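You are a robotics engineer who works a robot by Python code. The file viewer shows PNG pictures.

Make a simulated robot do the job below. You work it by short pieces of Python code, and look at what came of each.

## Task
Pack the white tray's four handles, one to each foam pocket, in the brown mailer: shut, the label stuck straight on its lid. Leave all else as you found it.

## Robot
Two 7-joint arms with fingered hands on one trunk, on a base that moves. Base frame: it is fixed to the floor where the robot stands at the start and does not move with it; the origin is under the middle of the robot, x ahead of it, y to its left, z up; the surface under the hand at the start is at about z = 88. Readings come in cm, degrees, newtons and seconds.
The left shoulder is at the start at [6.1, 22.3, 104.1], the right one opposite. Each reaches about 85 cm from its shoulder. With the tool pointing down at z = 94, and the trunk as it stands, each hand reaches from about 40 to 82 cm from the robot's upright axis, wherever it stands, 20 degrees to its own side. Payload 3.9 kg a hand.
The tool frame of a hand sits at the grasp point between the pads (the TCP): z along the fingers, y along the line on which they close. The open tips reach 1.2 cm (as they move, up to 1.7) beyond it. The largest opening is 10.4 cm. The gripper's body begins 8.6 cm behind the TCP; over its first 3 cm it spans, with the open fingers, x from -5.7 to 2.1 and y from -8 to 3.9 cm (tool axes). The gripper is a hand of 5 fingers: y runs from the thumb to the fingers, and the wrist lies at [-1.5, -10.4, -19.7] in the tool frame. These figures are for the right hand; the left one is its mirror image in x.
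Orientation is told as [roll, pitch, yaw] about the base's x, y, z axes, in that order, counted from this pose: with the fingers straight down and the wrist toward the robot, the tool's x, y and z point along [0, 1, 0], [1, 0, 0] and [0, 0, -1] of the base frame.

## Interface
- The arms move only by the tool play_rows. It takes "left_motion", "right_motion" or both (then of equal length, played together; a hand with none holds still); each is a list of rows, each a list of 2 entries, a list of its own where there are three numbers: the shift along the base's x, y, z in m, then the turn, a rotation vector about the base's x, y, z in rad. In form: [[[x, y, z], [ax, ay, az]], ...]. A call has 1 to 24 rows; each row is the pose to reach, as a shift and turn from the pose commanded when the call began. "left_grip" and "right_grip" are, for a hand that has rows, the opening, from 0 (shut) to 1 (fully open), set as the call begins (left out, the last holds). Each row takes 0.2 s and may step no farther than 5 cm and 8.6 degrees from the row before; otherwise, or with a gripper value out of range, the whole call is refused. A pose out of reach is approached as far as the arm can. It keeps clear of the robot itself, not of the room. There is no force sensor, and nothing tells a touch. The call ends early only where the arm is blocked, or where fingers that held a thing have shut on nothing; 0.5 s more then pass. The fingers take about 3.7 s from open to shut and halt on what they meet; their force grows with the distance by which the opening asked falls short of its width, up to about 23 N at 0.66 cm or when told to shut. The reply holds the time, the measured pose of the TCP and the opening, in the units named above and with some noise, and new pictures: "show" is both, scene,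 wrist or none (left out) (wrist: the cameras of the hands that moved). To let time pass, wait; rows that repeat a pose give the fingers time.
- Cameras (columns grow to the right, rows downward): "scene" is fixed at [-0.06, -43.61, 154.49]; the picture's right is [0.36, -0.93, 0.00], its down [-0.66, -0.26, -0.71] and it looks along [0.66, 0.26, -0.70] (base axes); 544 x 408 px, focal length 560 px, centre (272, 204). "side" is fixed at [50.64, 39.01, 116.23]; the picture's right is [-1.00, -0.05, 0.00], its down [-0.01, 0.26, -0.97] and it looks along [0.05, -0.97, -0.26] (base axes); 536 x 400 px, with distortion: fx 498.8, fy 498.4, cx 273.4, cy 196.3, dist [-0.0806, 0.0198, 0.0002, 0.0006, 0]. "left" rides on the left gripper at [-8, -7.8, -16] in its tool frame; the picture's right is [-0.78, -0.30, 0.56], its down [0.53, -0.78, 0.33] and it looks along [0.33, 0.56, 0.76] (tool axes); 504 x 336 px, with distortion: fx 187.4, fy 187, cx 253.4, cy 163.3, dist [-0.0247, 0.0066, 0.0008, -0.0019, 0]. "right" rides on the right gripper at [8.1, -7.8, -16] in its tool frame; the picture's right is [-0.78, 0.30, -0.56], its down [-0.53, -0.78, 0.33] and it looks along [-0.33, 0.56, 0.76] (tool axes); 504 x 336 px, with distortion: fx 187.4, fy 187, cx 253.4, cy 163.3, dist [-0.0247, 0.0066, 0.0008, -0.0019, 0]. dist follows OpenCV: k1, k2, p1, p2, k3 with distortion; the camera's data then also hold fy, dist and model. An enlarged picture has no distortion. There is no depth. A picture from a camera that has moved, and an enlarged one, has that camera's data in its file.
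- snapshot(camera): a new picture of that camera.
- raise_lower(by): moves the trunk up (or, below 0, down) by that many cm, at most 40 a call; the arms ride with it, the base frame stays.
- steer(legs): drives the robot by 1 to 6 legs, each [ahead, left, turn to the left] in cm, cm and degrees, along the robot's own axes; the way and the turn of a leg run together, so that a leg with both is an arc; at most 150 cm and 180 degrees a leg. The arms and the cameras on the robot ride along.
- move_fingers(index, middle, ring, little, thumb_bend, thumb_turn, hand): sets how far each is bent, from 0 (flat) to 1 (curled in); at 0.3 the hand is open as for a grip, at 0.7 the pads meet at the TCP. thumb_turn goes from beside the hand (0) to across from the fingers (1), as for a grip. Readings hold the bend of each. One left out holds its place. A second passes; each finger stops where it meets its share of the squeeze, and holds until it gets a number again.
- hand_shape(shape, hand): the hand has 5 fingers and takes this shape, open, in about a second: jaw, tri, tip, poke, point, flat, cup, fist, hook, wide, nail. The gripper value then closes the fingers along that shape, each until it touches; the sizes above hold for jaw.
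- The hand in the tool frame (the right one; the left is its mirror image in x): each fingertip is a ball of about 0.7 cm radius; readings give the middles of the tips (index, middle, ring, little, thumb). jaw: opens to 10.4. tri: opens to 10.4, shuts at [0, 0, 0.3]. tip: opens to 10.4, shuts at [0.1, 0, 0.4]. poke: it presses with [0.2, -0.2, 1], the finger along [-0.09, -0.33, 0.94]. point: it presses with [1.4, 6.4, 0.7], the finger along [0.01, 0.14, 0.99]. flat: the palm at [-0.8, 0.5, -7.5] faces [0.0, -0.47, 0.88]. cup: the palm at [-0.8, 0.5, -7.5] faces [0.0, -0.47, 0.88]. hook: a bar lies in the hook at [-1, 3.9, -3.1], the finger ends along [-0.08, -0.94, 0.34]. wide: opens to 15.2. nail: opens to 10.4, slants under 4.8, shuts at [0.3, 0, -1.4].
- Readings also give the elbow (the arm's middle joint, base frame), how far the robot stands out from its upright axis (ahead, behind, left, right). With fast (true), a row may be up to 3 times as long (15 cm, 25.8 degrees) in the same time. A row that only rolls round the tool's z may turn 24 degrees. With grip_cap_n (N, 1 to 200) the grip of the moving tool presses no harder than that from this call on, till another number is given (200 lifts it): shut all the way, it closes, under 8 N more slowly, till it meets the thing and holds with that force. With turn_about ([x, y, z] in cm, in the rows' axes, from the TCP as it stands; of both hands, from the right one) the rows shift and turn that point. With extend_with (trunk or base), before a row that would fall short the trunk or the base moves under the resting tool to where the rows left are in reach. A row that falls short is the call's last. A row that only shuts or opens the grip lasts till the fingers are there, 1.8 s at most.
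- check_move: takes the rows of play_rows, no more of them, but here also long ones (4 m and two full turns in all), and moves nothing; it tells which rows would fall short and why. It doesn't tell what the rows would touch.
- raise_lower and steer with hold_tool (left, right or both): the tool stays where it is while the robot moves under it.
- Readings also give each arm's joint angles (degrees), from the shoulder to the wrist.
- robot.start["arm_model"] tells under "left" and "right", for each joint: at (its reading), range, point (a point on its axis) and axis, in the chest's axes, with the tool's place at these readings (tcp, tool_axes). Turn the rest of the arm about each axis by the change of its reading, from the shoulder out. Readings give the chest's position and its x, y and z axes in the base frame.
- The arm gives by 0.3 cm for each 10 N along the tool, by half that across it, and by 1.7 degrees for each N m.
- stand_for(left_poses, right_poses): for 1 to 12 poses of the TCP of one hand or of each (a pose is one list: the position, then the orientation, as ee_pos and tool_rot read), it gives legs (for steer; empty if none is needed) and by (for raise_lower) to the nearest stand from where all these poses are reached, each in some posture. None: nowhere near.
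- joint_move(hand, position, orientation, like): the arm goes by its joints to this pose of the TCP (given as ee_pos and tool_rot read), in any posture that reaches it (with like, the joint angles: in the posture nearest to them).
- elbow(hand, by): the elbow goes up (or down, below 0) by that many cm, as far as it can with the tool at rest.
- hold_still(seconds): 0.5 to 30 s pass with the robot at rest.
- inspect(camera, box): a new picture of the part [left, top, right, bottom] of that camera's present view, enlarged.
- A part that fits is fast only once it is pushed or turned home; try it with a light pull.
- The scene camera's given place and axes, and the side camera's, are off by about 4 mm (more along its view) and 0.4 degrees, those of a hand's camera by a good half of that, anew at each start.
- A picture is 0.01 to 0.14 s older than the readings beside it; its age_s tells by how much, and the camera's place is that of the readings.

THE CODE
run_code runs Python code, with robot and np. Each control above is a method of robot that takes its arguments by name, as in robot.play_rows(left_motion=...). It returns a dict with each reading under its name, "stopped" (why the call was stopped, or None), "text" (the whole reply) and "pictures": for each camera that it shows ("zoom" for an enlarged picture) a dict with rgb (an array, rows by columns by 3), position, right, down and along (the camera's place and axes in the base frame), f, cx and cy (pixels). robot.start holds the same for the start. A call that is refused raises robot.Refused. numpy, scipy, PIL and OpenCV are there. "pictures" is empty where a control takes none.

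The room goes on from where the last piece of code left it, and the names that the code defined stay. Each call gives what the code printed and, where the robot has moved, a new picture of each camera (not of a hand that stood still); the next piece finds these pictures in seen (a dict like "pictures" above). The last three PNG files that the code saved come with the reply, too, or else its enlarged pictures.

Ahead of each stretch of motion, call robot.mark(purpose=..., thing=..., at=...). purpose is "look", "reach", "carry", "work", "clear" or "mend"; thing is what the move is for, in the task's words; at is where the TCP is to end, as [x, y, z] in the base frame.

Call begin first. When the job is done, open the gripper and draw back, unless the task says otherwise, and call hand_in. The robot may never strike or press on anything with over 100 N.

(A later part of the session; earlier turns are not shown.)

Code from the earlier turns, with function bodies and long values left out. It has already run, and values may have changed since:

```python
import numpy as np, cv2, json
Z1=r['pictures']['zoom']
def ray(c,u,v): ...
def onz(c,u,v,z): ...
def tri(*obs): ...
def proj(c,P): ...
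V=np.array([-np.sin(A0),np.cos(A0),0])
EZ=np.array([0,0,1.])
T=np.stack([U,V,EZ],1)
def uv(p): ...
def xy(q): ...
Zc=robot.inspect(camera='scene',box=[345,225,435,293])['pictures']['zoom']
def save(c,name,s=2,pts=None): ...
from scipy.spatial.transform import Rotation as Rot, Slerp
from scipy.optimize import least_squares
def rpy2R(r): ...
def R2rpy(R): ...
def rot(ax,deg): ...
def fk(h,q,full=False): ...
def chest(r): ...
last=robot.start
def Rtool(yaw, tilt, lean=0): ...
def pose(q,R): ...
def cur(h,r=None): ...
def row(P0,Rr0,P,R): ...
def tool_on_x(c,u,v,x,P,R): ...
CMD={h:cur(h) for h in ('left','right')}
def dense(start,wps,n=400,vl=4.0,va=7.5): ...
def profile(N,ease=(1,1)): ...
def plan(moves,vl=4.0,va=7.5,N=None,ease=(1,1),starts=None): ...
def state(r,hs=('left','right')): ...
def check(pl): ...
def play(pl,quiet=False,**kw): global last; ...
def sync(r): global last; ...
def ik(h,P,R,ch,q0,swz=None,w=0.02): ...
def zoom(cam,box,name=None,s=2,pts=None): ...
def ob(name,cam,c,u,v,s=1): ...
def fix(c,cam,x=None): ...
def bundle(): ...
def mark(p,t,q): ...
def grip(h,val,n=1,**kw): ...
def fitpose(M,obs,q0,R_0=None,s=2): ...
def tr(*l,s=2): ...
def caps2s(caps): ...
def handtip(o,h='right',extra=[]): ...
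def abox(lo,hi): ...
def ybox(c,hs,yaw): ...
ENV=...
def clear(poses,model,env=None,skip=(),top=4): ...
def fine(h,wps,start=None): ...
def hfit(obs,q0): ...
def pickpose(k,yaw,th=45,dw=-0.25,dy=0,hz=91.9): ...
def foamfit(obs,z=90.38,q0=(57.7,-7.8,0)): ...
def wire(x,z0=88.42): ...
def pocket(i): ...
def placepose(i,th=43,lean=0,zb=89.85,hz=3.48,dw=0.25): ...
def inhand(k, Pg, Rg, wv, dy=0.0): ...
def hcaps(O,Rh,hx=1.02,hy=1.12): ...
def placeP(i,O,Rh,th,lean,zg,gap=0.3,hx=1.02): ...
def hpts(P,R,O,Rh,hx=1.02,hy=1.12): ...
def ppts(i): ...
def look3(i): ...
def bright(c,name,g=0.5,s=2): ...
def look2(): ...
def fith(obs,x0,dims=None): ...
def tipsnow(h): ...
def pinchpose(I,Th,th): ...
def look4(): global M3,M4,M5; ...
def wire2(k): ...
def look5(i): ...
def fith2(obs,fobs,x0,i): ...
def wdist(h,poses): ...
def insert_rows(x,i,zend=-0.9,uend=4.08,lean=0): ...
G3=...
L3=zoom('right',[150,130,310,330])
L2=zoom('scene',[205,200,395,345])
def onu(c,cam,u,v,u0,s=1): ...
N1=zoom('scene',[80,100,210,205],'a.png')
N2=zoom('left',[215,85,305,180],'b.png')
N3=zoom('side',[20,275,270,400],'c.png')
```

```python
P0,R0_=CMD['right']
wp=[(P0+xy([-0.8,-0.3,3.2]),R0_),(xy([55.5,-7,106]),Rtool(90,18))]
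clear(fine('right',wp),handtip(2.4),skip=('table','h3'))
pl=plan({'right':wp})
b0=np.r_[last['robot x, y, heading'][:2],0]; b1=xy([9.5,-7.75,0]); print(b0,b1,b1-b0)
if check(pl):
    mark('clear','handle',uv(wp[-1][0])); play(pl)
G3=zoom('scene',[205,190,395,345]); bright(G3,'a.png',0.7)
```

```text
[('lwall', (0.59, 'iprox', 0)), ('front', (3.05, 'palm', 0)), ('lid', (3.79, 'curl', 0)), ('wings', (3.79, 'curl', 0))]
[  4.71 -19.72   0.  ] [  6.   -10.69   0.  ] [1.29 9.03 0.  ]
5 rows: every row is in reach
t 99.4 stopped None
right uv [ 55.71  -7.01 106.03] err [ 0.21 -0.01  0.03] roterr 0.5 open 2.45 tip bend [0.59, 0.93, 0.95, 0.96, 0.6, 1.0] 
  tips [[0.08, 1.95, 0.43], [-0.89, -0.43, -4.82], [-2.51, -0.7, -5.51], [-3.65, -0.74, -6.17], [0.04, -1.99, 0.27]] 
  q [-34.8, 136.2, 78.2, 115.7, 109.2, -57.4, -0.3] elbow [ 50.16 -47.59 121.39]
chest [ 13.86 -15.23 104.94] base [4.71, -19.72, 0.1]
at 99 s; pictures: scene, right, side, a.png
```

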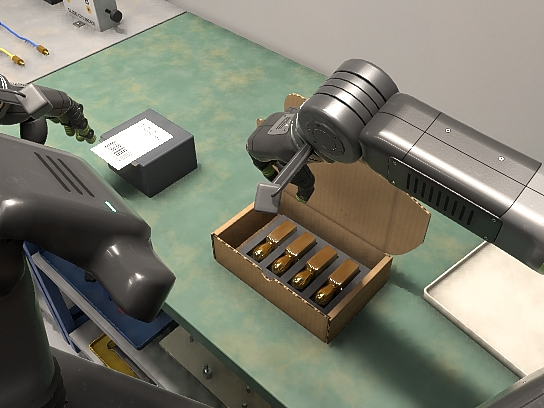

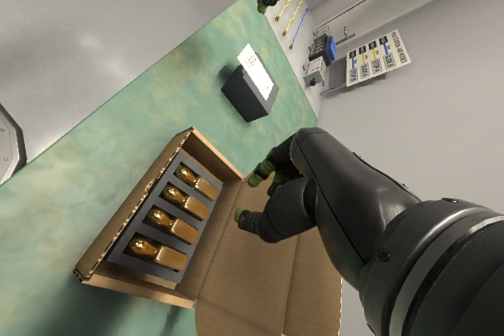

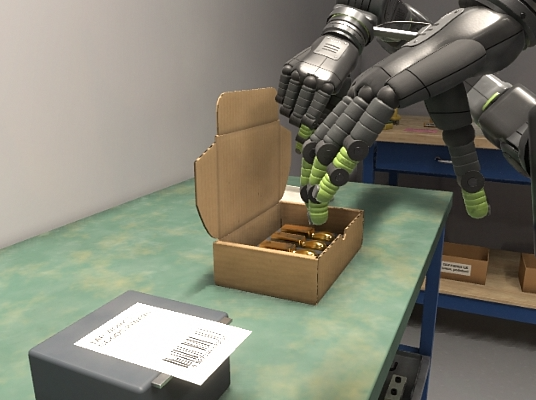

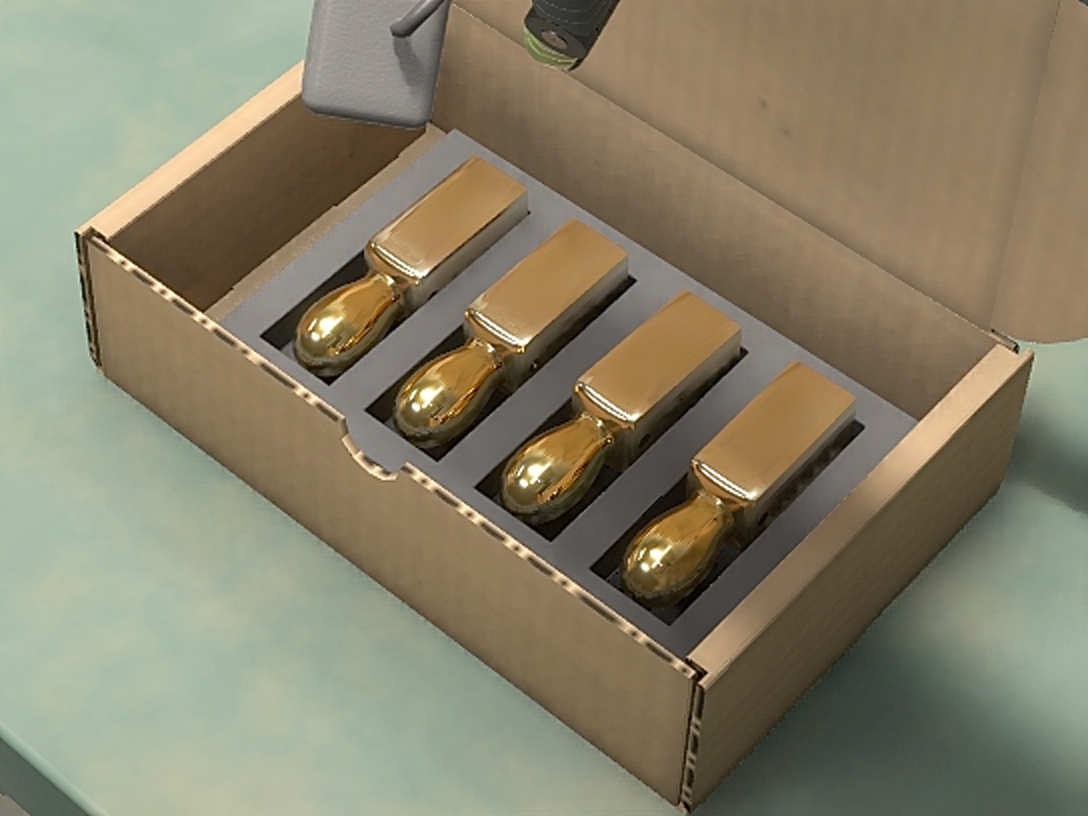

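```python
VC=-7.75; HG=np.array([64.2,VC,94.1]); LS=13.5; LW=9.6
Mv=np.diag([1,-1,1.]); Mx=np.diag([-1,1,1.])
def mirror(p):
    P,R=p; q=uv(P); q[1]=2*VC-q[1]; return xy(q),T@Mv@T.T@R@Mx
ev=np.array([0,1,0.])
def lidax(a): a=np.radians(a); return np.array([-np.cos(a),0,np.sin(a)]),np.array([-np.sin(a),0,-np.cos(a)])
WING=np.array([[0,0.15],[1.5,0.85],[2.5,1.75],[3.7,3.55],[4.85,5.9],[4.85,11.1],[0,12.8]])
FLAP=np.array([[0,-9.25],[3.3,-9.25],[4.7,-8.6],[5.3,-7.2],[5.3,7.2],[4.7,8.6],[3.3,9.25],[0,9.25]])
def panels(a,ph,wr,wl):
    es,n=lidax(a); c,s=lambda d:np.cos(np.radians(d)),lambda d:np.sin(np.radians(d))
    return {'lid':(HG,es,ev,np.array([[0,-LW],[LS,-LW],[LS,LW],[0,LW]])),'flap':(HG+LS*es,c(ph)*es+s(ph)*n,ev,FLAP),'wR':(HG-LW*ev,-c(wr)*ev+s(wr)*n,es,WING),'wL':(HG+LW*ev,c(wl)*ev+s(wl)*n,es,WING)}
def pdist(W,pan):
    o,a,b,poly=pan; D=W-o; p=np.stack([D@a,D@b],1); h=D@np.cross(a,b); ins=np.ones(len(W),bool); dm=np.full(len(W),1e9)
    for i in range(len(poly)):
        A,B=poly[i],poly[(i+1)%len(poly)]; e=B-A; t=np.clip((p-A)@e/(e@e),0,1); dm=np.minimum(dm,np.linalg.norm(p-A-t[:,None]*e,axis=1)); ins&=(e[0]*(p[:,1]-A[1])-e[1]*(p[:,0]-A[0]))>=0
    return np.hypot(h,np.where(ins,0,dm))-0.15
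for k in ('lid','wings','h3'): ENV.pop(k,None)
ENV['back']=abox([64,-18.7,88],[64.4,3.2,94.1]); ENV['disp']=abox([51.35,20.8,88],[63.1,32.9,95.5]); ENV['label']=abox([48.9,23,95.52],[60.35,30.7,95.6])
def lidclear(seq,model,top=6):
    Pm,r,nm=model; out={}
    for k,((P,R),st) in enumerate(seq):
        W=uv(P+Pm@R.T); ds={e:pdist(W,pan)-r for e,pan in panels(*st).items()}
        for e,(c,hs,Re) in ENV.items():
            q=np.abs((W-c)@Re)-hs; ds[e]=np.linalg.norm(np.maximum(q,0),axis=1)+np.minimum(q.max(1),0)-r
        for e,d in ds.items():
            i=d.argmin()
            if e not in out or d[i]<out[e][0]: out[e]=(round(float(d[i]),2),nm[i],k)
    print(sorted(out.items(),key=lambda a:a[1][0])[:top])
def handhand(A,B,ma,mb):
    best=(99,)
    for k,(a,b) in enumerate(zip(A,B)):
        d=np.linalg.norm((a[0]+ma[0]@a[1].T)[:,None]-(b[0]+mb[0]@b[1].T)[None],axis=2)-ma[1][:,None]-mb[1][None]
        i,j=np.unravel_index(d.argmin(),d.shape)
        if d[i,j]<best[0]: best=(round(float(d[i,j]),1),ma[2][i],mb[2][j],k)
    print('hand-hand',best)
def at(tip,q,R,o): return xy(q)-R@np.array([0,tip*(o/2+0.64),0.33]),R
def flappt(a,ph,l,v,off=0.87):
    es,n=lidax(a); p=np.radians(ph); return HG+LS*es+l*(np.cos(p)*es+np.sin(p)*n)+off*(np.sin(p)*es-np.cos(p)*n)+ev*(v-VC)
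def wingpt(a,ps,d,s,off=0.87):
    es,n=lidax(a); p=np.radians(ps); return HG-LW*ev+s*es+d*(-np.cos(p)*ev+np.sin(p)*n)+off*(-np.sin(p)*ev-np.cos(p)*n)
# flap fold
PH=np.linspace(0,135,10)
fl=[at(0,flappt(90,p,3.6,-11),Rtool(88,-10+p*0.2),2.4) for p in PH]
stop=mirror(at(1,[63.3,-14.5,100.5],Rtool(-45,-65),0.1))
lidclear([(f,(90,p,0,0)) for f,p in zip(fl,PH)],handtip(2.4)); lidclear([(stop,(90,p,0,0)) for p in PH],handtip(0.1,'left'))
handhand(fl,[stop]*10,handtip(2.4),handtip(0.1,'left'))
# wing fold
PS=np.linspace(0,100,9); OW=5.6
def wingpose(a,ps,d=3.3,s=5.5,th=-20):
    R=Rtool(72-ps*0.3,th); R=rot(V,a-90)@R
    return at(-1,wingpt(a,ps,d,s),R,OW)
wg=[wingpose(90,p) for p in PS]; AL=np.linspace(90,45,7); ld=[wingpose(a,100) for a in AL]
lidclear([(f,(90,90,p,p)) for f,p in zip(wg,PS)],handtip(OW)); lidclear([(f,(a,90,100,100)) for f,a in zip(ld,AL)],handtip(OW))
handhand(wg+ld,[mirror(p) for p in wg+ld],handtip(OW),handtip(OW,'left'))
print([uv(P+R@[0,OW/2+.64,.33]).round(1).tolist() for P,R in wg])
shR=xy([15.9,VC-22.1,104.1])
print([round(float(np.linalg.norm(P+R@[-1.5,-10.4,-19.7]-shR))) for P,R in fl+wg+ld+[mirror(stop)]])
print([uv(P+R@[-1.5,-10.4,-19.7]).round(0).tolist() for P,R in [fl[0],fl[-1],wg[0],wg[-1],ld[-1]]])
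```

```text
[('flap', (-0.04, 'itip', 9)), ('lid', (1.72, 'curl', 9)), ('wR', (4.25, 'tprox', 9)), ('wL', (9.49, 'curl', 9)), ('back', (11.21, 'itip', 9)), ('rwall', (11.95, 'ttip', 9))]
[('lid', (0.04, 'itip', 0)), ('wL', (0.47, 'imid', 9)), ('flap', (1.35, 'tprox', 9)), ('lwall', (3.77, 'curl', 0)), ('back', (4.83, 'curl', 0)), ('front', (6.75, 'palm', 0))]
hand-hand (7.2, 'itip', 'tprox', 9)
[('lid', (-0.03, 'curl', 8)), ('wR', (-0.03, 'curl', 8)), ('flap', (0.07, 'palm', 8)), ('rwall', (4.85, 'ttip', 7)), ('back', (4.93, 'itip', 6)), ('tray', (9.31, 'ttip', 0))]
[('lid', (-0.03, 'curl', 6)), ('wR', (-0.03, 'curl', 6)), ('flap', (0.07, 'palm', 6)), ('rwall', (0.83, 'ttip', 6)), ('back', (4.95, 'itip', 6)), ('front', (5.6, 'tprox', 6))]
hand-hand (9.0, 'imid', 'imid', 8)
[[67.2, -14.1, 99.6], [66.9, -14.4, 99.6], [66.6, -14.5, 99.6], [66.2, -14.5, 99.6], [66.0, -14.4, 99.6], [65.8, -14.1, 99.6], [65.7, -13.8, 99.6], [65.7, -13.4, 99.6], [65.9, -13.0, 99.6]]
[61, 59, 57, 55, 54, 52, 50, 49, 47, 46, 57, 55, 54, 53, 51, 50, 49, 48, 47, 47, 44, 41, 38, 35, 32, 30, 28]
[[70.0, -22.0, 131.0], [56.0, -21.0, 125.0], [71.0, -30.0, 118.0], [61.0, -28.0, 118.0], [45.0, -28.0, 109.0]]
at 99 s; pictures: none, as the robot has not moved
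```

```python
mark('reach','brown mailer',[55,-15,106])
r=robot.steer(legs=[[0.1,9.07,-21.6]]); sync(r); state(r); print(uv(np.r_[r['robot x, y, heading'][:2],0]))
r=robot.hand_shape(shape='tip',hand='left'); last=r; state(r)
for h in CMD: CMD[h]=((CMD[h][0]+cur(h,r)[0])/2,CMD[h][1])
```

```text
t 101.4 stopped None
left uv [ 47.97  15.24 106.07] err [0. 0. 0.] roterr 0.0 open 10.39 jaw bend [0.3, 0.3, 0.3, 0.3, 0.3, 0.97] 
  tips [[-0.55, 5.77, 0.27], [1.11, 5.91, 0.38], [2.76, 6.01, 0.02], [4.25, 5.71, -1.91], [-0.02, -5.9, 0.16]] 
  q [127.5, 61.5, -69.0, 129.6, 94.4, -102.6, 67.7] elbow [ 30.91  43.05 112.66]
right uv [ 54.37 -14.72 105.93] err [0. 0. 0.] roterr 0.0 open 2.45 tip bend [0.59, 0.93, 0.95, 0.96, 0.6, 1.0] 
  tips [[0.08, 1.95, 0.43], [-0.89, -0.43, -4.82], [-2.51, -0.7, -5.51], [-3.65, -0.74, -6.17], [0.04, -1.99, 0.27]] 
  q [-34.7, 136.1, 78.2, 115.8, 109.2, -57.4, -0.2] elbow [ 34.41 -50.59 121.85]
chest [ 12.24  -7.24 104.85] base [6.86, -10.63, -21.5]
[10.28 -7.38  0.  ]
t 102.3 stopped None
left uv [ 47.96  15.21 106.08] err [-0.01 -0.04  0.01] roterr 0.0 open 10.3 tip bend [0.31, 0.92, 0.92, 0.93, 0.3, 0.97] 
  tips [[-0.11, 5.83, 0.28], [0.98, -0.42, -4.55], [2.51, -0.8, -4.88], [3.67, -0.89, -5.7], [-0.02, -5.9, 0.16]] 
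  q [127.5, 61.5, -69.0, 129.6, 94.3, -102.6, 67.7] elbow [ 30.91  43.05 112.66]
right uv [ 54.37 -14.76 105.93] err [ 0.01 -0.04  0.  ] roterr 0.1 open 2.45 tip bend [0.59, 0.93, 0.95, 0.96, 0.6, 1.0] 
  tips [[0.08, 1.95, 0.43], [-0.89, -0.43, -4.82], [-2.51, -0.7, -5.51], [-3.65, -0.74, -6.17], [0.04, -1.99, 0.27]] 
  q [-34.8, 136.1, 78.2, 115.7, 109.2, -57.4, -0.2] elbow [ 34.41 -50.59 121.85]
chest [ 12.23  -7.26 104.85] base [6.86, -10.62, -21.5]
at 102 s; pictures: scene, right, left, side
```

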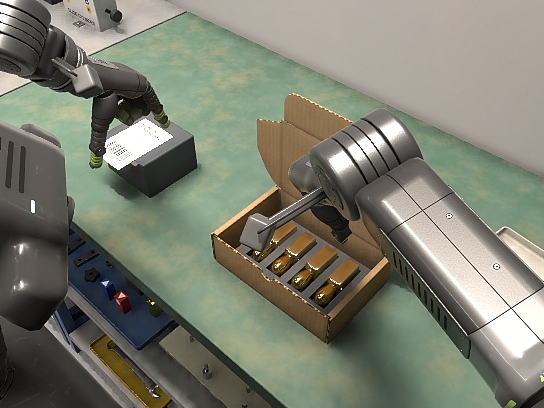

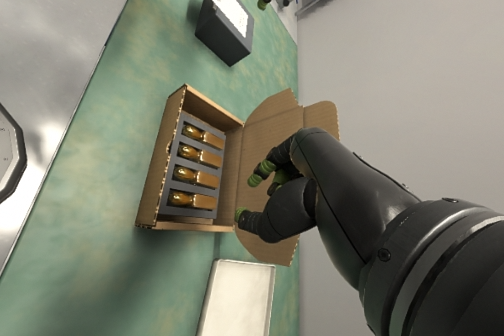

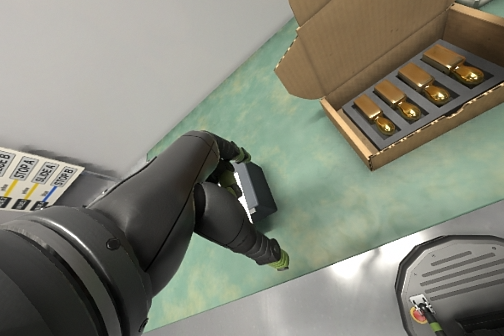

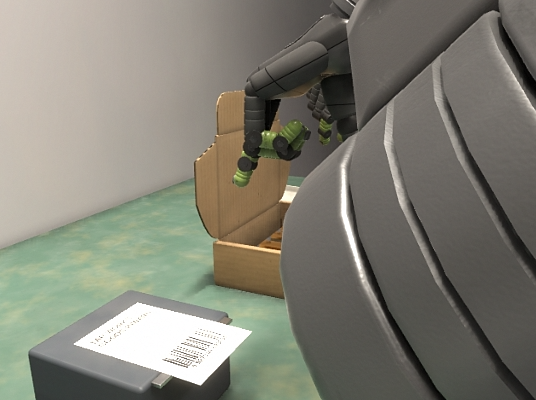

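```python
PH=np.linspace(0,138,11)
fl=[at(0,flappt(90,p,3.6,-11.5),Rtool(88,-4+p*0.16),2.4) for p in PH]
wpR=[(xy([58.5,-13.5,114.3]),Rtool(78,10)),(xy([64.3,-12,115.3]),Rtool(86,2)),(fl[0][0]+xy([0.7,0,1.5]),fl[0][1]),(fl[0][0]+xy([0.35,0,0]),fl[0][1])]
wpL=[(xy([53,5,103]),Slerp([0,1],Rot.from_matrix([CMD['left'][1],stop[1]]))(0.65).as_matrix()),(stop[0]+xy([-3,0.5,0]),stop[1]),(stop[0]+xy([-0.1,0,0]),stop[1])]
pl=plan({'right':wpR,'left':wpL},N=17)
lidclear([(p,(90,0,0,0)) for p in fine('right',wpR)],handtip(2.4),3); lidclear([(p,(90,0,0,0)) for p in fine('left',wpL)],handtip(0.1,'left'),3)
lidclear([(p,(90,0,0,0)) for p in pl['left'][:10]],handtip(6,'left'),3)
lidclear([(f,(90,p,0,0)) for f,p in zip(fl,PH)],handtip(2.4),3)
handhand(pl['right'],pl['left'],handtip(2.4),handtip(3,'left'))
check({'right':pl['right']+fl[1:],'left':pl['left']+[pl['left'][-1]]*10})
print(wdist('left',pl['left']),wdist('right',pl['right']))
```

```text
[('flap', (0.28, 'ttip', 99)), ('lid', (2.95, 'itip', 99)), ('wR', (5.22, 'ttip', 99))]
[('lid', (0.14, 'itip', 99)), ('wL', (0.57, 'imid', 99)), ('lwall', (3.77, 'curl', 99))]
[('wL', (7.1, 'itip', 9)), ('lwall', (7.63, 'ttip', 9)), ('front', (7.68, 'ttip', 9))]
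[('flap', (-0.07, 'ttip', 0)), ('lid', (1.59, 'curl', 10)), ('wR', (3.86, 'tprox', 10))]
hand-hand (11.9, 'itip', 'ttip', 16)
27 rows: left hand would fall short: row 9, 10, 11, 12 (row 9: joint 4 at its end (1 is at the shoulder); short by 1.3 cm and 5.0 degrees; another posture of the arm reaches the last pose; with extend_with the robot looks for a place from which the rows are in reach)
[30. 29. 28. 27. 27. 26. 25. 24. 23. 23. 23. 23. 23. 24. 25. 27. 28.] [38. 39. 40. 42. 44. 45. 47. 49. 51. 53. 55. 57. 58. 59. 60. 59. 59.]
at 102 s; pictures: scene, side
```

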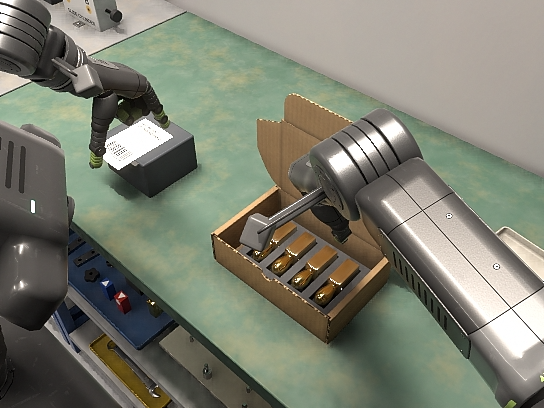

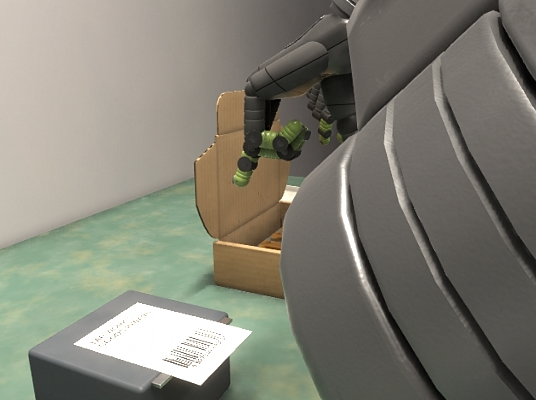

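```python
wpL=[(xy([56,4,102.5]),Slerp([0,1],Rot.from_matrix([CMD['left'][1],stop[1]]))(0.55).as_matrix()),(stop[0]+xy([-2.0,0.3,0]),stop[1]),(stop[0]+xy([-0.1,0,0]),stop[1])]
pl=plan({'right':wpR,'left':wpL},N=17)
if check({'right':pl['right']+fl[1:],'left':pl['left']+[pl['left'][-1]]*10}):
    mark('reach','lid of the brown mailer',uv(wpR[-1][0])); play(pl,left_grip=0.0)
```

```text
27 rows: right hand would fall short: row 8, 9, 10, 11, 12, 13, 14, 15, 16, 17, 18, 19, 20, 21 (row 8: joint 2 at its end (1 is at the shoulder); short by 1.0 cm and 2.0 degrees; another posture of the arm reaches the last pose; with extend_with the robot looks for a place from which the rows are in reach)
at 102 s; pictures: scene, side
```

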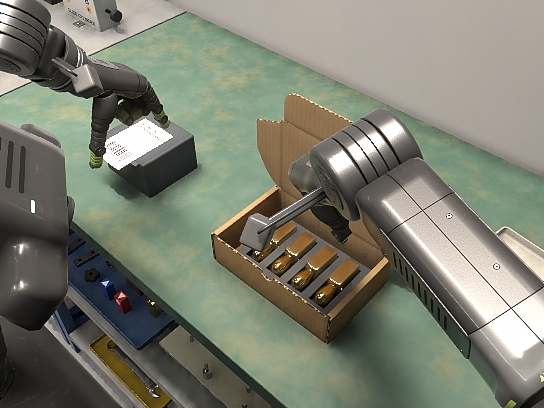

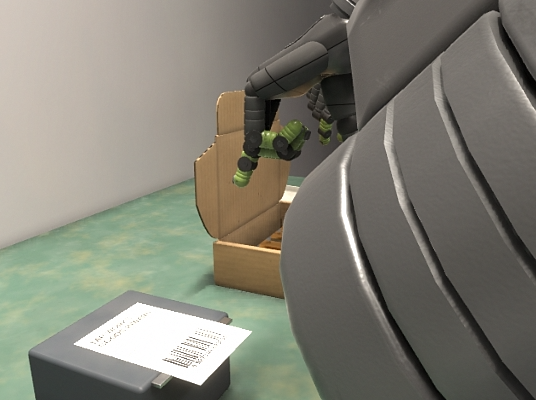

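```python
flL=[mirror(at(0,flappt(90,p,3.6,-12.5),Rtool(88,-4+p*0.16),2.4)) for p in PH]
stopR=at(1,[63.3,-12.5,100.3],Rtool(-32,-62),2.4)
lidclear([(stopR,(90,p,0,0)) for p in PH],handtip(2.4),4)
handhand([stopR]*11,flL,handtip(2.4),handtip(2.4,'left'))
SL=Slerp([0,1],Rot.from_matrix([CMD['left'][1],flL[0][1]]))
wpL=[(xy([57,5,113.5]),SL(0.6).as_matrix()),(xy([64.5,-1.5,115.3]),SL(0.95).as_matrix()),(flL[0][0]+xy([0.7,0,1.5]),flL[0][1]),(flL[0][0]+xy([0.35,0,0]),flL[0][1])]
wpR=[(xy([55.5,-15,103]),Rtool(30,-30)),(stopR[0]+xy([-2.0,-0.3,0]),stopR[1]),(stopR[0]+xy([-0.1,0,0]),stopR[1])]
pl=plan({'right':wpR,'left':wpL})
lidclear([(p,(90,0,0,0)) for p in fine('right',wpR)],handtip(2.4),3); lidclear([(p,(90,0,0,0)) for p in fine('left',wpL)],handtip(2.4,'left'),3)
lidclear([(p,(90,0,0,0)) for p in pl['left'][:10]],handtip(7,'left'),3)
handhand(pl['right'],pl['left'],handtip(2.4),handtip(3,'left'))
check({'left':pl['left']+flL[1:],'right':pl['right']+[pl['right'][-1]]*10})
def wingpose(a,ps,d=3.3,s=5.5):
    R=Rtool(46+ps*0.02,-28-ps*0.08); R=rot(V,(a-90))@R
    return at(-1,wingpt(a,ps,d,s),R,OW)
wg=[wingpose(90,p) for p in PS]; ld=[wingpose(a,100) for a in AL]
lidclear([(f,(90,90,p,p)) for f,p in zip(wg,PS)],handtip(OW)); lidclear([(f,(a,90,100,100)) for f,a in zip(ld,AL)],handtip(OW))
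print([uv(P+R@[0,OW/2+.64,.33]).round(1).tolist() for P,R in wg])
seq=[pl['right'][-1],(xy([62,-28,101]),Rtool(10,-45))]+wg+ld
check({'right':seq,'left':[flL[-1]]+[mirror(p) for p in seq[1:]]})
```

```text
[('lid', (-0.04, 'imid', 10)), ('flap', (0.35, 'iprox', 10)), ('wR', (0.8, 'iprox', 0)), ('rwall', (3.63, 'curl', 0))]
hand-hand (6.4, 'ttip', 'itip', 10)
[('lid', (0.06, 'imid', 99)), ('wR', (0.88, 'iprox', 99)), ('flap', (2.16, 'curl', 34))]
[('flap', (0.28, 'ttip', 99)), ('lid', (2.95, 'itip', 99)), ('wL', (4.61, 'ttip', 99))]
[('flap', (4.99, 'imid', 9)), ('lid', (6.73, 'itip', 9)), ('wL', (7.21, 'itip', 9))]
hand-hand (11.9, 'ttip', 'itip', 19)
30 rows: every row is in reach
[('wR', (0.05, 'ttip', 8)), ('lid', (0.36, 'itip', 8)), ('flap', (1.59, 'palm', 8)), ('rwall', (4.84, 'ttip', 7)), ('back', (4.88, 'itip', 8)), ('tray', (9.3, 'ttip', 0))]
[('wR', (0.05, 'ttip', 0)), ('lid', (0.36, 'itip', 6)), ('rwall', (0.84, 'ttip', 6)), ('flap', (1.59, 'palm', 6)), ('back', (4.81, 'itip', 6)), ('front', (6.19, 'tprox', 6))]
[[69.8, -15.7, 99.6], [69.1, -15.8, 99.6], [68.3, -15.7, 99.6], [67.6, -15.5, 99.6], [66.9, -15.1, 99.6], [66.3, -14.6, 99.6], [65.9, -14.0, 99.6], [65.6, -13.3, 99.6], [65.4, -12.5, 99.6]]
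18 rows: every row is in reach
at 102 s; pictures: scene, side
```

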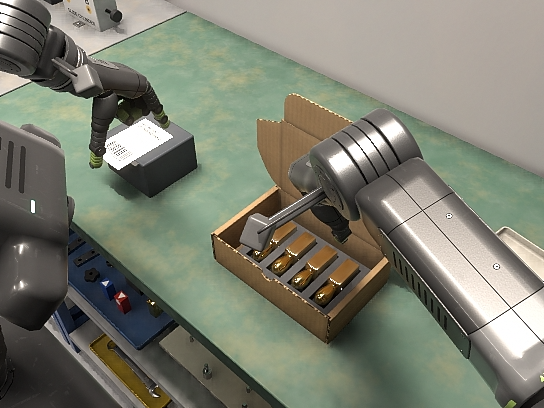

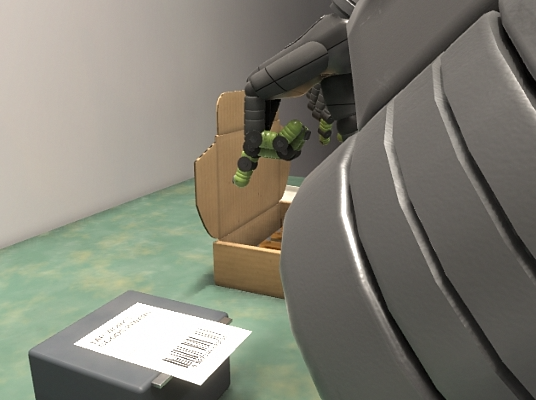

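```python
PH=np.linspace(0,116,10)
flL=[mirror(at(0,flappt(90,p,3.7,-11.0),Rtool(89,-4+p*0.16),OW)) for p in PH]
SL=Slerp([0,1],Rot.from_matrix([CMD['left'][1],flL[0][1]]))
wpL=[(xy([56,4,114]),SL(0.6).as_matrix()),(xy([64.5,-3,115.3]),SL(0.96).as_matrix()),(flL[0][0]+xy([0.8,0,1.7]),flL[0][1]),(flL[0][0]+xy([0.4,0,0]),flL[0][1])]
pl=plan({'right':wpR,'left':wpL},va=8)
lidclear([(p,(90,0,0,0)) for p in fine('left',wpL)],handtip(OW,'left'),3); handhand([stopR]*10,flL,handtip(2.4),handtip(OW,'left'))
if check({'left':pl['left']+flL[1:],'right':pl['right']+[pl['right'][-1]]*9}):
    mark('reach','lid of the brown mailer',uv(wpL[-1][0])); play(pl,left_grip=OW/10.4)
    print(tipsnow('left')[[0,4]],tipsnow('right')[[0,4]])
```

```text
[('flap', (0.36, 'ttip', 99)), ('lid', (3.06, 'itip', 99)), ('wL', (4.65, 'ttip', 99))]
hand-hand (5.4, 'ttip', 'itip', 9)
28 rows: every row is in reach
t 107.3 stopped None
right uv [ 61.38 -11.67 100.35] err [-0.11  0.1  -0.1 ] roterr 0.4 open 2.44 tip bend [0.59, 0.93, 0.95, 0.96, 0.6, 1.0] 
  tips [[0.08, 1.95, 0.43], [-0.89, -0.43, -4.82], [-2.51, -0.7, -5.51], [-3.65, -0.74, -6.17], [0.04, -1.99, 0.27]] 
  q [-51.7, 136.0, 69.4, 134.8, 32.5, -64.6, 167.5] elbow [ 38.68 -50.61 115.43]
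left uv [ 65.39  -4.54 111.63] err [-0.1  -0.04  0.  ] roterr 0.1 open 5.49 tip bend [0.48, 0.93, 0.95, 0.96, 0.5, 1.0] 
  tips [[-0.05, 3.55, 0.39], [0.91, -0.33, -4.66], [2.49, -0.68, -5.52], [3.54, -0.79, -6.23], [0.0, -3.59, 0.25]] 
  q [116.6, 11.0, -60.4, 48.1, 110.8, -100.3, -37.4] elbow [ 47.3   19.67 114.58]
chest [ 12.5   -7.33 104.83] base [6.86, -10.62, -21.5]
[[ 65.42  -8.09 111.3 ]
 [ 65.42  -0.99 111.4 ]] [[ 63.28 -12.48 100.2 ]
 [ 59.91 -10.47 100.3 ]]
at 107 s; pictures: scene, right, left, side
```

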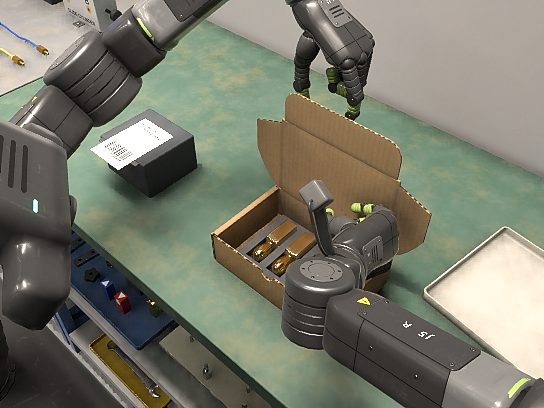

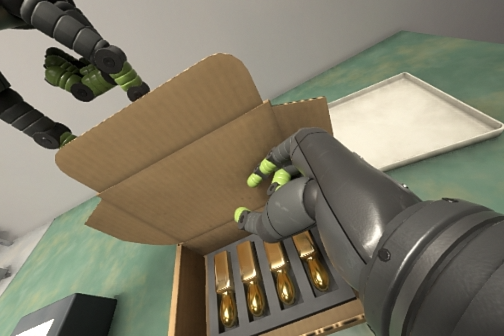

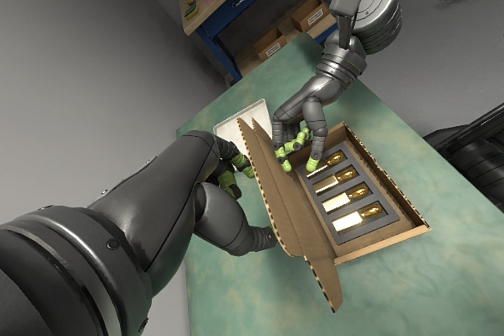

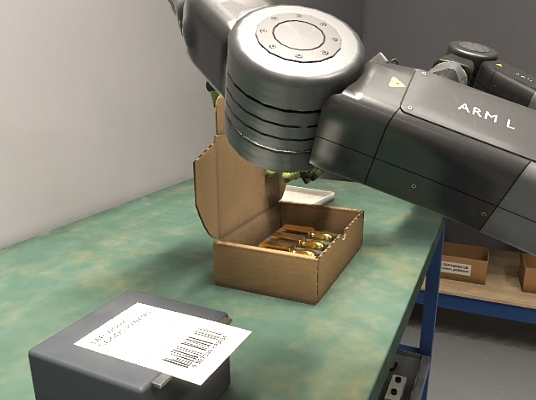

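```python
mark('work','lid of the brown mailer',uv(flL[-1][0]))
play({'left':flL[1:]})
def lidpts(st):
    out=[]
    for o,a,b,poly in panels(*st).values(): out+=[xy(o+p[0]*a+p[1]*b) for p in poly]
    return out
Q1=zoom('scene',[200,70,460,300]); save(fix(Q1,'scene'),'a.png',2,lidpts((90,116,0,0)))
```

```text
t 109.6 stopped None
left uv [ 60.35  -4.36 107.41] err [-0.06  0.15  0.33] roterr 0.3 open 5.65 tip bend [0.47, 0.93, 0.95, 0.96, 0.5, 1.0] 
  tips [[0.06, 3.68, 0.38], [0.91, -0.33, -4.66], [2.49, -0.68, -5.52], [3.54, -0.79, -6.23], [0.0, -3.59, 0.25]] 
  q [110.0, 27.4, -61.0, 90.7, 101.9, -83.1, -25.1] elbow [ 45.25  28.91 109.81]
chest [ 12.45  -7.16 104.75] base [6.86, -10.62, -21.5]
at 110 s; pictures: scene, left, side, a.png
```

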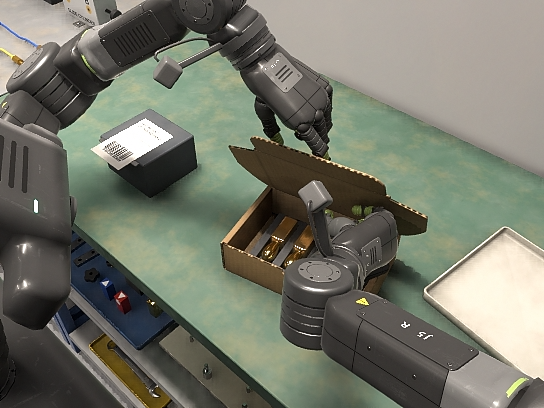

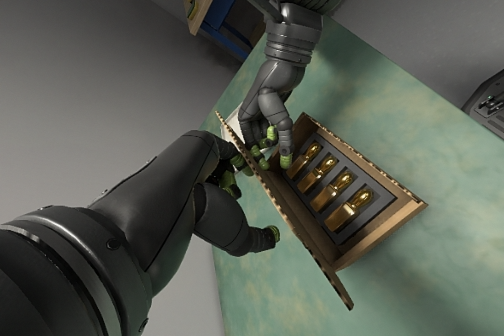

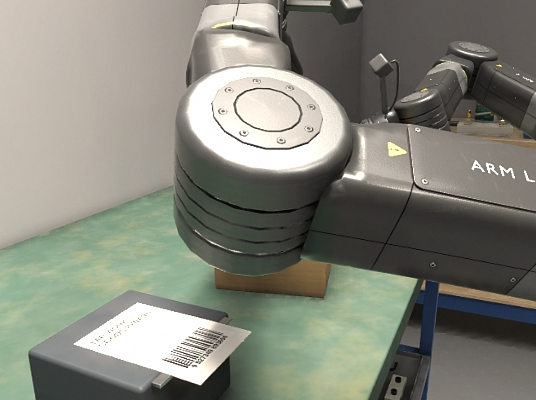

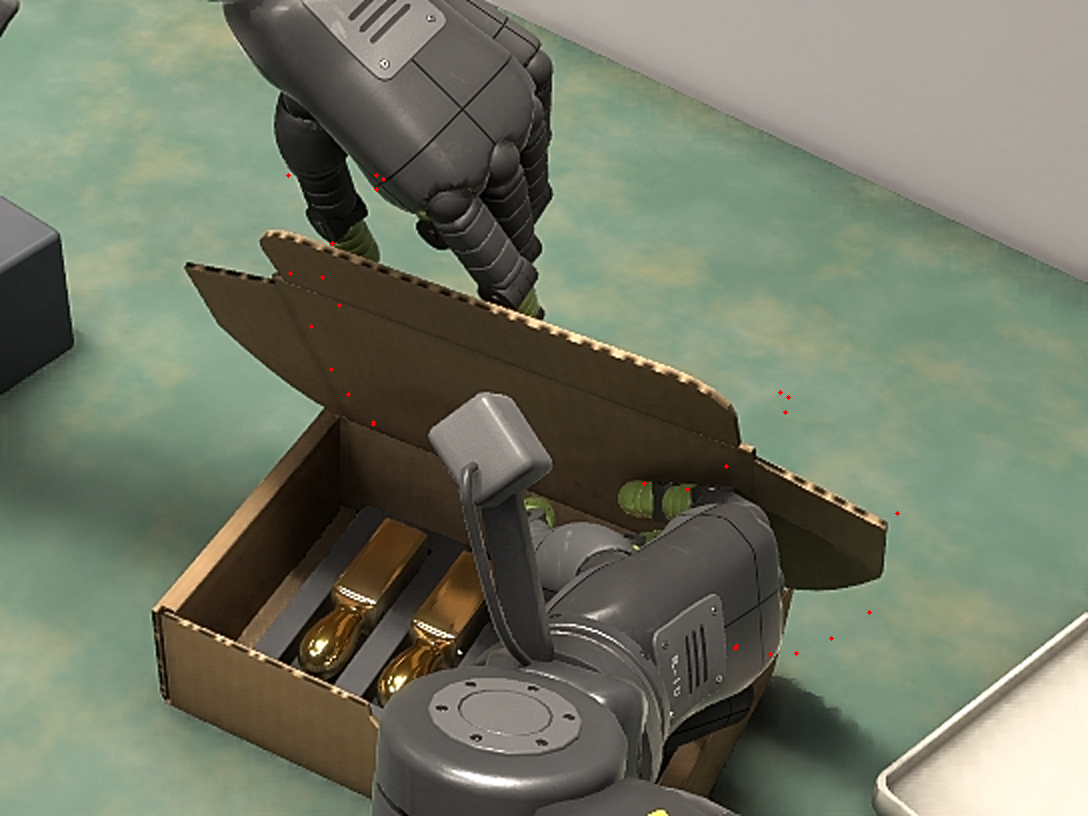

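```python
Q1=zoom('scene',[205,120,445,300]); bright(Q1,'a.png',0.7)
Q2=zoom('left',[200,95,440,320]); bright(Q2,'b.png',0.7)
Q3=zoom('right',[0,0,420,336]); bright(Q3,'c.png',0.7)
state(last)
```

```text
t 109.6 stopped None
left uv [ 60.35  -4.36 107.41] err [-0.06  0.15  0.33] roterr 0.3 open 5.65 tip bend [0.47, 0.93, 0.95, 0.96, 0.5, 1.0] 
  tips [[0.06, 3.68, 0.38], [0.91, -0.33, -4.66], [2.49, -0.68, -5.52], [3.54, -0.79, -6.23], [0.0, -3.59, 0.25]] 
  q [110.0, 27.4, -61.0, 90.7, 101.9, -83.1, -25.1] elbow [ 45.25  28.91 109.81]
right uv [ 61.27 -11.71 100.18] err [-0.22  0.06 -0.27] roterr 0.6 open 2.73 tip bend [0.58, 0.93, 0.95, 0.96, 0.6, 1.0] 
  tips [[-0.13, 2.13, 0.48], [-0.79, -0.38, -4.75], [-2.51, -0.7, -5.51], [-3.65, -0.74, -6.17], [0.04, -1.99, 0.27]] 
  q [-51.6, 136.0, 69.5, 135.0, 32.8, -65.0, 167.7] elbow [ 38.65 -50.67 115.25]
chest [ 12.45  -7.16 104.75] base [6.86, -10.62, -21.5]
at 110 s; pictures: a.png, b.png, c.png
```

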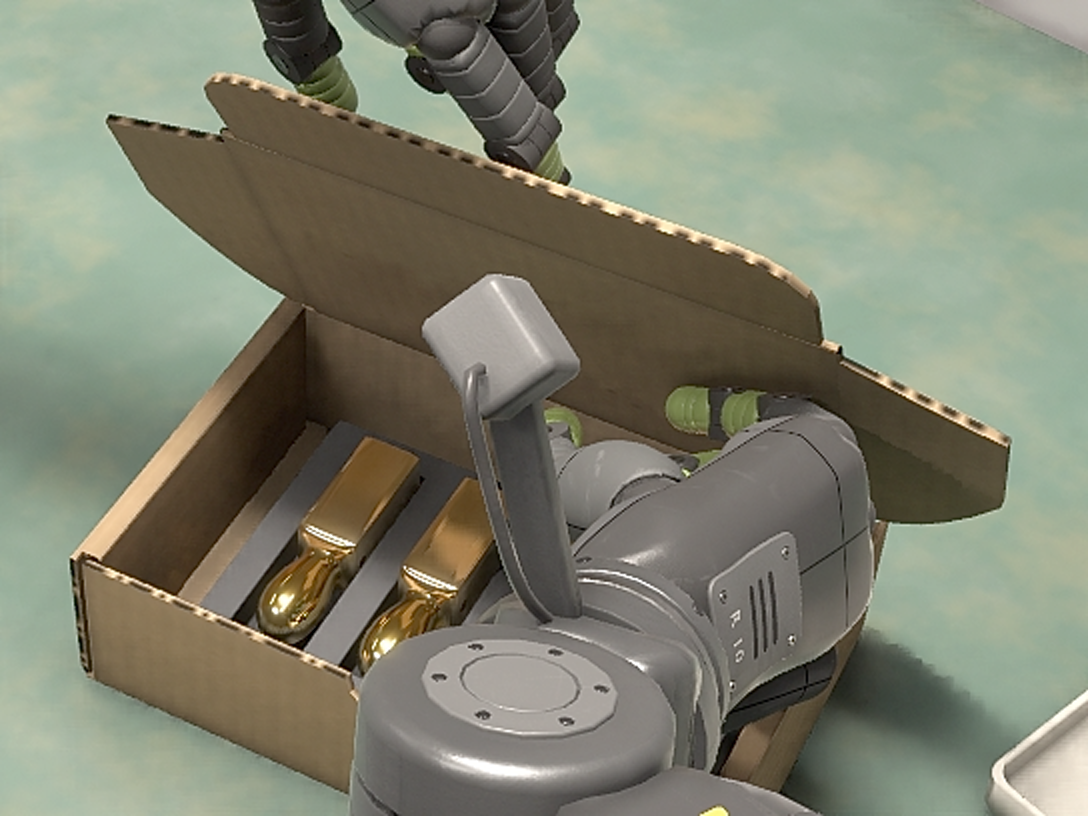

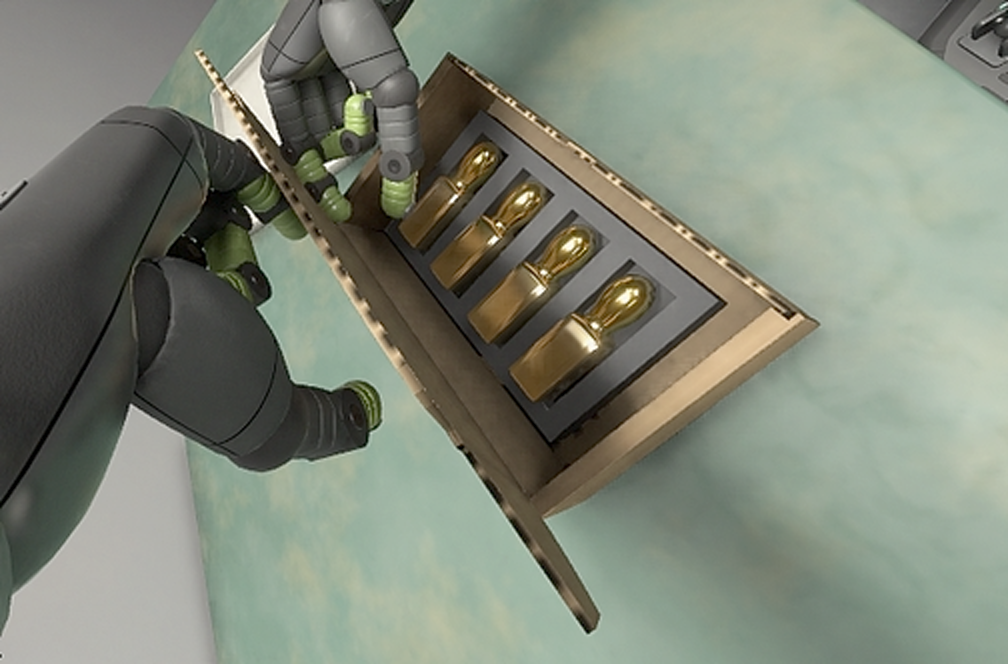

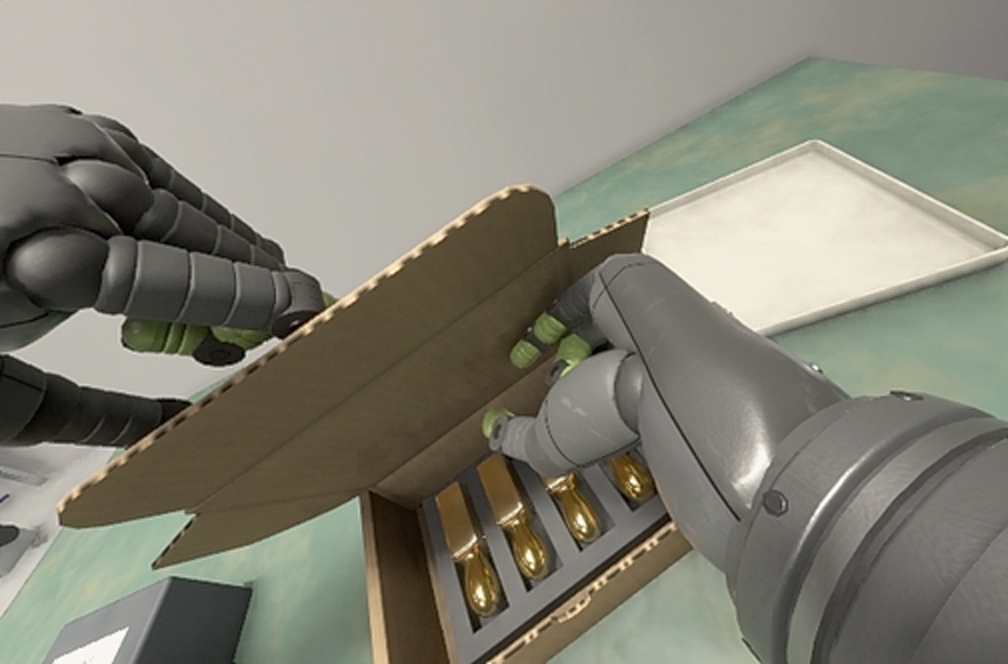

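```python
BC0=np.array([57.35,VC,88.1])
BX=np.zeros(3)  # du,dv,yaw of the box
def b2w(q,bx=None):
    bx=BX if bx is None else bx
    return BC0+[bx[0],bx[1],0]+(np.array(q,float)-BC0)@rot(EZ,bx[2]).T
def named(st):
    p=panels(*st); f=lambda k,a,b:p[k][0]+a*p[k][1]+b*p[k][2]
    return dict(FLt=[50.32,VC+10.96,94.12],FLb=[50.4,VC+10.9,88.1],FRt=[50.32,VC-10.96,94.12],FRb=[50.4,VC-10.9,88.1],BLt=[64.39,VC+10.96,94.12],BRt=[64.39,VC-10.96,94.12],BLb=[64.3,VC+10.9,88.1],BRb=[64.3,VC-10.9,88.1],
      lidL=f('lid',LS,LW),lidR=f('lid',LS,-LW),wL1=f('wL',4.85,11.1),wL2=f('wL',4.85,5.9),wR1=f('wR',4.85,11.1),wR2=f('wR',4.85,5.9),fL=f('flap',5.3,7.2),fR=f('flap',5.3,-7.2))
def boxfit(obs,st0,lines=()):
    def f(x):
        N=named(x[3:]); e=[(x[3:]-st0)/100]
        for cam,c,n,u,v in obs: e.append((proj(fix(c,cam),xy(b2w(N[n],x[:3])))[0]-np.array([u,v])/2)*(1 if cam in('scene','side') else 0.5))
        for cam,c,u,v in lines:
            a,b=proj(fix(c,cam),xy(b2w([N['fL'],N['fR']],x[:3]))); d=(b-a)/np.linalg.norm(b-a); w=np.array([u,v])/2-a; e.append([d[0]*w[1]-d[1]*w[0]])
        return np.concatenate(e)
    r=least_squares(f,np.r_[BX,st0]); print('box',r.x[:3],'lid,flap,wR,wL',r.x[3:],'rms',np.sqrt(np.mean(r.fun**2)).round(2)); return r.x[:3],r.x[3:]
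BX,ST=boxfit([('scene',Q1,'FLt',69,557),('scene',Q1,'FLb',88,675),('scene',Q1,'lidL',222,131),('scene',Q1,'lidR',840,346),('scene',Q1,'wL1',107,118),('scene',Q1,'wL2',147,188),('scene',Q1,'wR1',1010,441),('scene',Q1,'wR2',1003,507),('left',Q2,'FLt',819,323),('left',Q2,'FRt',447,52),('left',Q2,'wL1',593,631),('left',Q2,'wR1',199,51),('right',Q3,'wL1',153,566),('right',Q3,'wR1',648,210),('right',Q3,'lidR',568,241)],[65,10,0,0],[('scene',Q1,400,133),('scene',Q1,700,240),('right',Q3,400,265),('right',Q3,200,406)])
print(tipsnow('left')[[0,4]],tipsnow('right')[[0,4]])
```

```text
box [ 1.94 -0.44 13.33] lid,flap,wR,wL [64.41  5.98  0.15  1.4 ] rms 2.71
[[ 60.72  -8.43 106.8 ]
 [ 60.48  -1.01 106.9 ]] [[ 63.44 -12.63 100.2 ]
 [ 59.91 -10.47 100.3 ]]
at 110 s; pictures: scene, side
```

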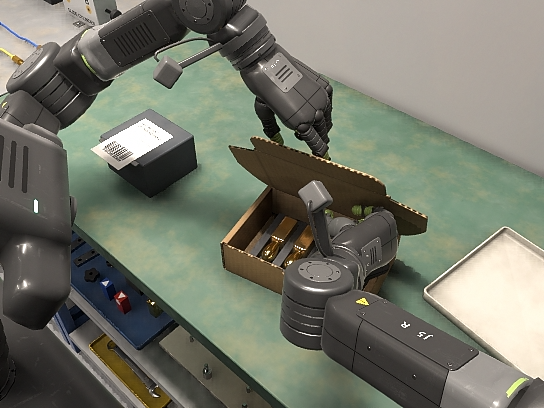

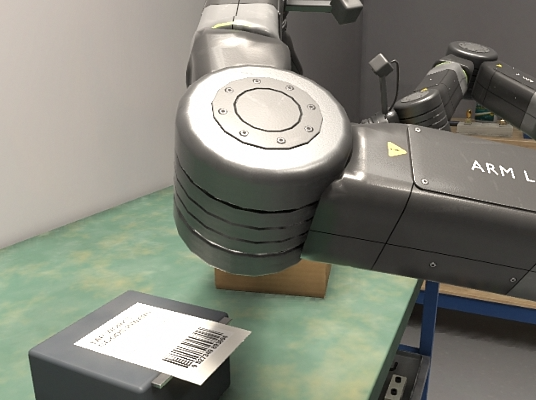

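```python
def B(p,bx=None):
    bx=BX if bx is None else bx
    return xy(b2w(uv(p[0]),bx)),rot(EZ,bx[2])@p[1]
def Binv(p): return xy(BC0+(uv(p[0])-BC0-[BX[0],BX[1],0])@rot(EZ,BX[2])),rot(EZ,-BX[2])@p[1]
lidclear([(Binv(CMD['right']),ST)],handtip(2.6),3); lidclear([(Binv(CMD['left']),ST)],handtip(5.6,'left'),3)
def lidpt(a,s,v,d): es,n=lidax(a); return HG+s*es+d*n+ev*(v-VC)
A1=66
def stoppose(yaw,th,s,v,a=A1):
    R=Rtool(yaw,th); return xy(lidpt(a,s,v,0.95))-R@np.array([.2,3.46,-3.4]),R
for yaw in (-12,-18,-25):
    for th in (-60,-72):
        for s,v in ((11,-15.3),(11.8,-15.8)):
            print(yaw,th,s,v,end=' '); lidclear([(stoppose(yaw,th,s,v),(A1,p,0,0)) for p in range(0,121,10)],handtip(2.4),3)
```

```text
[('lid', (-0.01, 'imid', 0)), ('wR', (0.58, 'iprox', 0)), ('flap', (1.7, 'iprox', 0))]
[('flap', (-0.36, 'itip', 0)), ('lid', (-0.3, 'itip', 0)), ('wL', (2.58, 'ttip', 0))]
-12 -60 11 -15.3 [('flap', (-0.86, 'curl', 12)), ('lid', (-0.08, 'iprox', 0)), ('wR', (-0.08, 'iprox', 0))]
-12 -60 11.8 -15.8 [('flap', (-0.9, 'iprox', 12)), ('lid', (-0.06, 'iprox', 0)), ('wR', (0.0, 'iprox', 0))]
-12 -72 11 -15.3 [('flap', (-0.74, 'curl', 12)), ('lid', (0.0, 'iprox', 0)), ('wR', (0.15, 'iprox', 0))]
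-12 -72 11.8 -15.8 [('flap', (-0.79, 'curl', 12)), ('lid', (0.0, 'iprox', 0)), ('wR', (0.12, 'iprox', 12))]
-18 -60 11 -15.3 [('flap', (-0.86, 'curl', 12)), ('lid', (0.0, 'iprox', 0)), ('wR', (0.13, 'iprox', 12))]
-18 -60 11.8 -15.8 [('flap', (-0.97, 'iprox', 12)), ('lid', (0.0, 'iprox', 0)), ('wR', (0.15, 'iprox', 0))]
-18 -72 11 -15.3 [('flap', (-0.72, 'curl', 12)), ('lid', (0.0, 'iprox', 0)), ('wR', (0.35, 'iprox', 12))]
-18 -72 11.8 -15.8 [('flap', (-0.84, 'iprox', 12)), ('lid', (0.0, 'iprox', 0)), ('wR', (0.25, 'iprox', 0))]
-25 -60 11 -15.3 [('flap', (-0.99, 'iprox', 12)), ('lid', (0.0, 'iprox', 0)), ('wR', (0.36, 'iprox', 0))]
-25 -60 11.8 -15.8 [('flap', (-0.88, 'iprox', 11)), ('lid', (0.0, 'iprox', 0)), ('wR', (0.3, 'iprox', 12))]
-25 -72 11 -15.3 [('flap', (-0.81, 'ttip', 11)), ('lid', (0.0, 'iprox', 0)), ('wR', (0.56, 'iprox', 12))]
-25 -72 11.8 -15.8 [('flap', (-0.96, 'iprox', 12)), ('lid', (0.0, 'iprox', 0)), ('wR', (0.41, 'iprox', 0))]
at 110 s; pictures: none, as the robot has not moved
```

```python
st2=stoppose(-16,-68,11,-15.5)
for p in (80,90,95,100,105): print(p,end=' '); lidclear([(st2,(A1,p,0,0))],handtip(2.4),2)
def flapL(a,p,l=4.2,v=-14.2,off=0.87): return mirror(at(0,flappt(a,p,l,2*VC-v,off),Rtool(92,10+p*0.17),0.4))
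lidclear([(flapL(A1,p),(A1,p,0,0)) for p in range(0,121,10)],handtip(0.4,'left'),3)
handhand([st2]*13,[flapL(A1,p) for p in range(0,121,10)],handtip(2.4),handtip(0.4,'left'))
PL,RL=CMD['left']
wpL=[(PL+xy([-0.2,-0.5,1.6]),RL),B(flapL(A1,5,off=1.15))]
wpR=[B(stoppose(-28,-65,10,-15.3,A1-2)),B(st2)]
pl=plan({'left':wpL,'right':wpR},N=8)
check({'left':pl['left']+[B(flapL(A1,p)) for p in range(10,121,10)],'right':pl['right']+[pl['right'][-1]]*12})
```

```text
80 [('lid', (0.0, 'iprox', 0)), ('wR', (0.2, 'iprox', 0))]
90 [('lid', (0.0, 'iprox', 0)), ('flap', (0.11, 'iprox', 0))]
95 [('lid', (0.0, 'iprox', 0)), ('flap', (0.02, 'iprox', 0))]
100 [('flap', (-0.2, 'curl', 0)), ('lid', (0.0, 'iprox', 0))]
105 [('flap', (-0.48, 'curl', 0)), ('lid', (0.0, 'iprox', 0))]
[('flap', (-0.0, 'itip', 5)), ('lid', (2.13, 'curl', 12)), ('wR', (2.73, 'curl', 12))]
hand-hand (-0.5, 'curl', 'itip', 12)
20 rows: every row is in reach
at 110 s; pictures: scene, side
```

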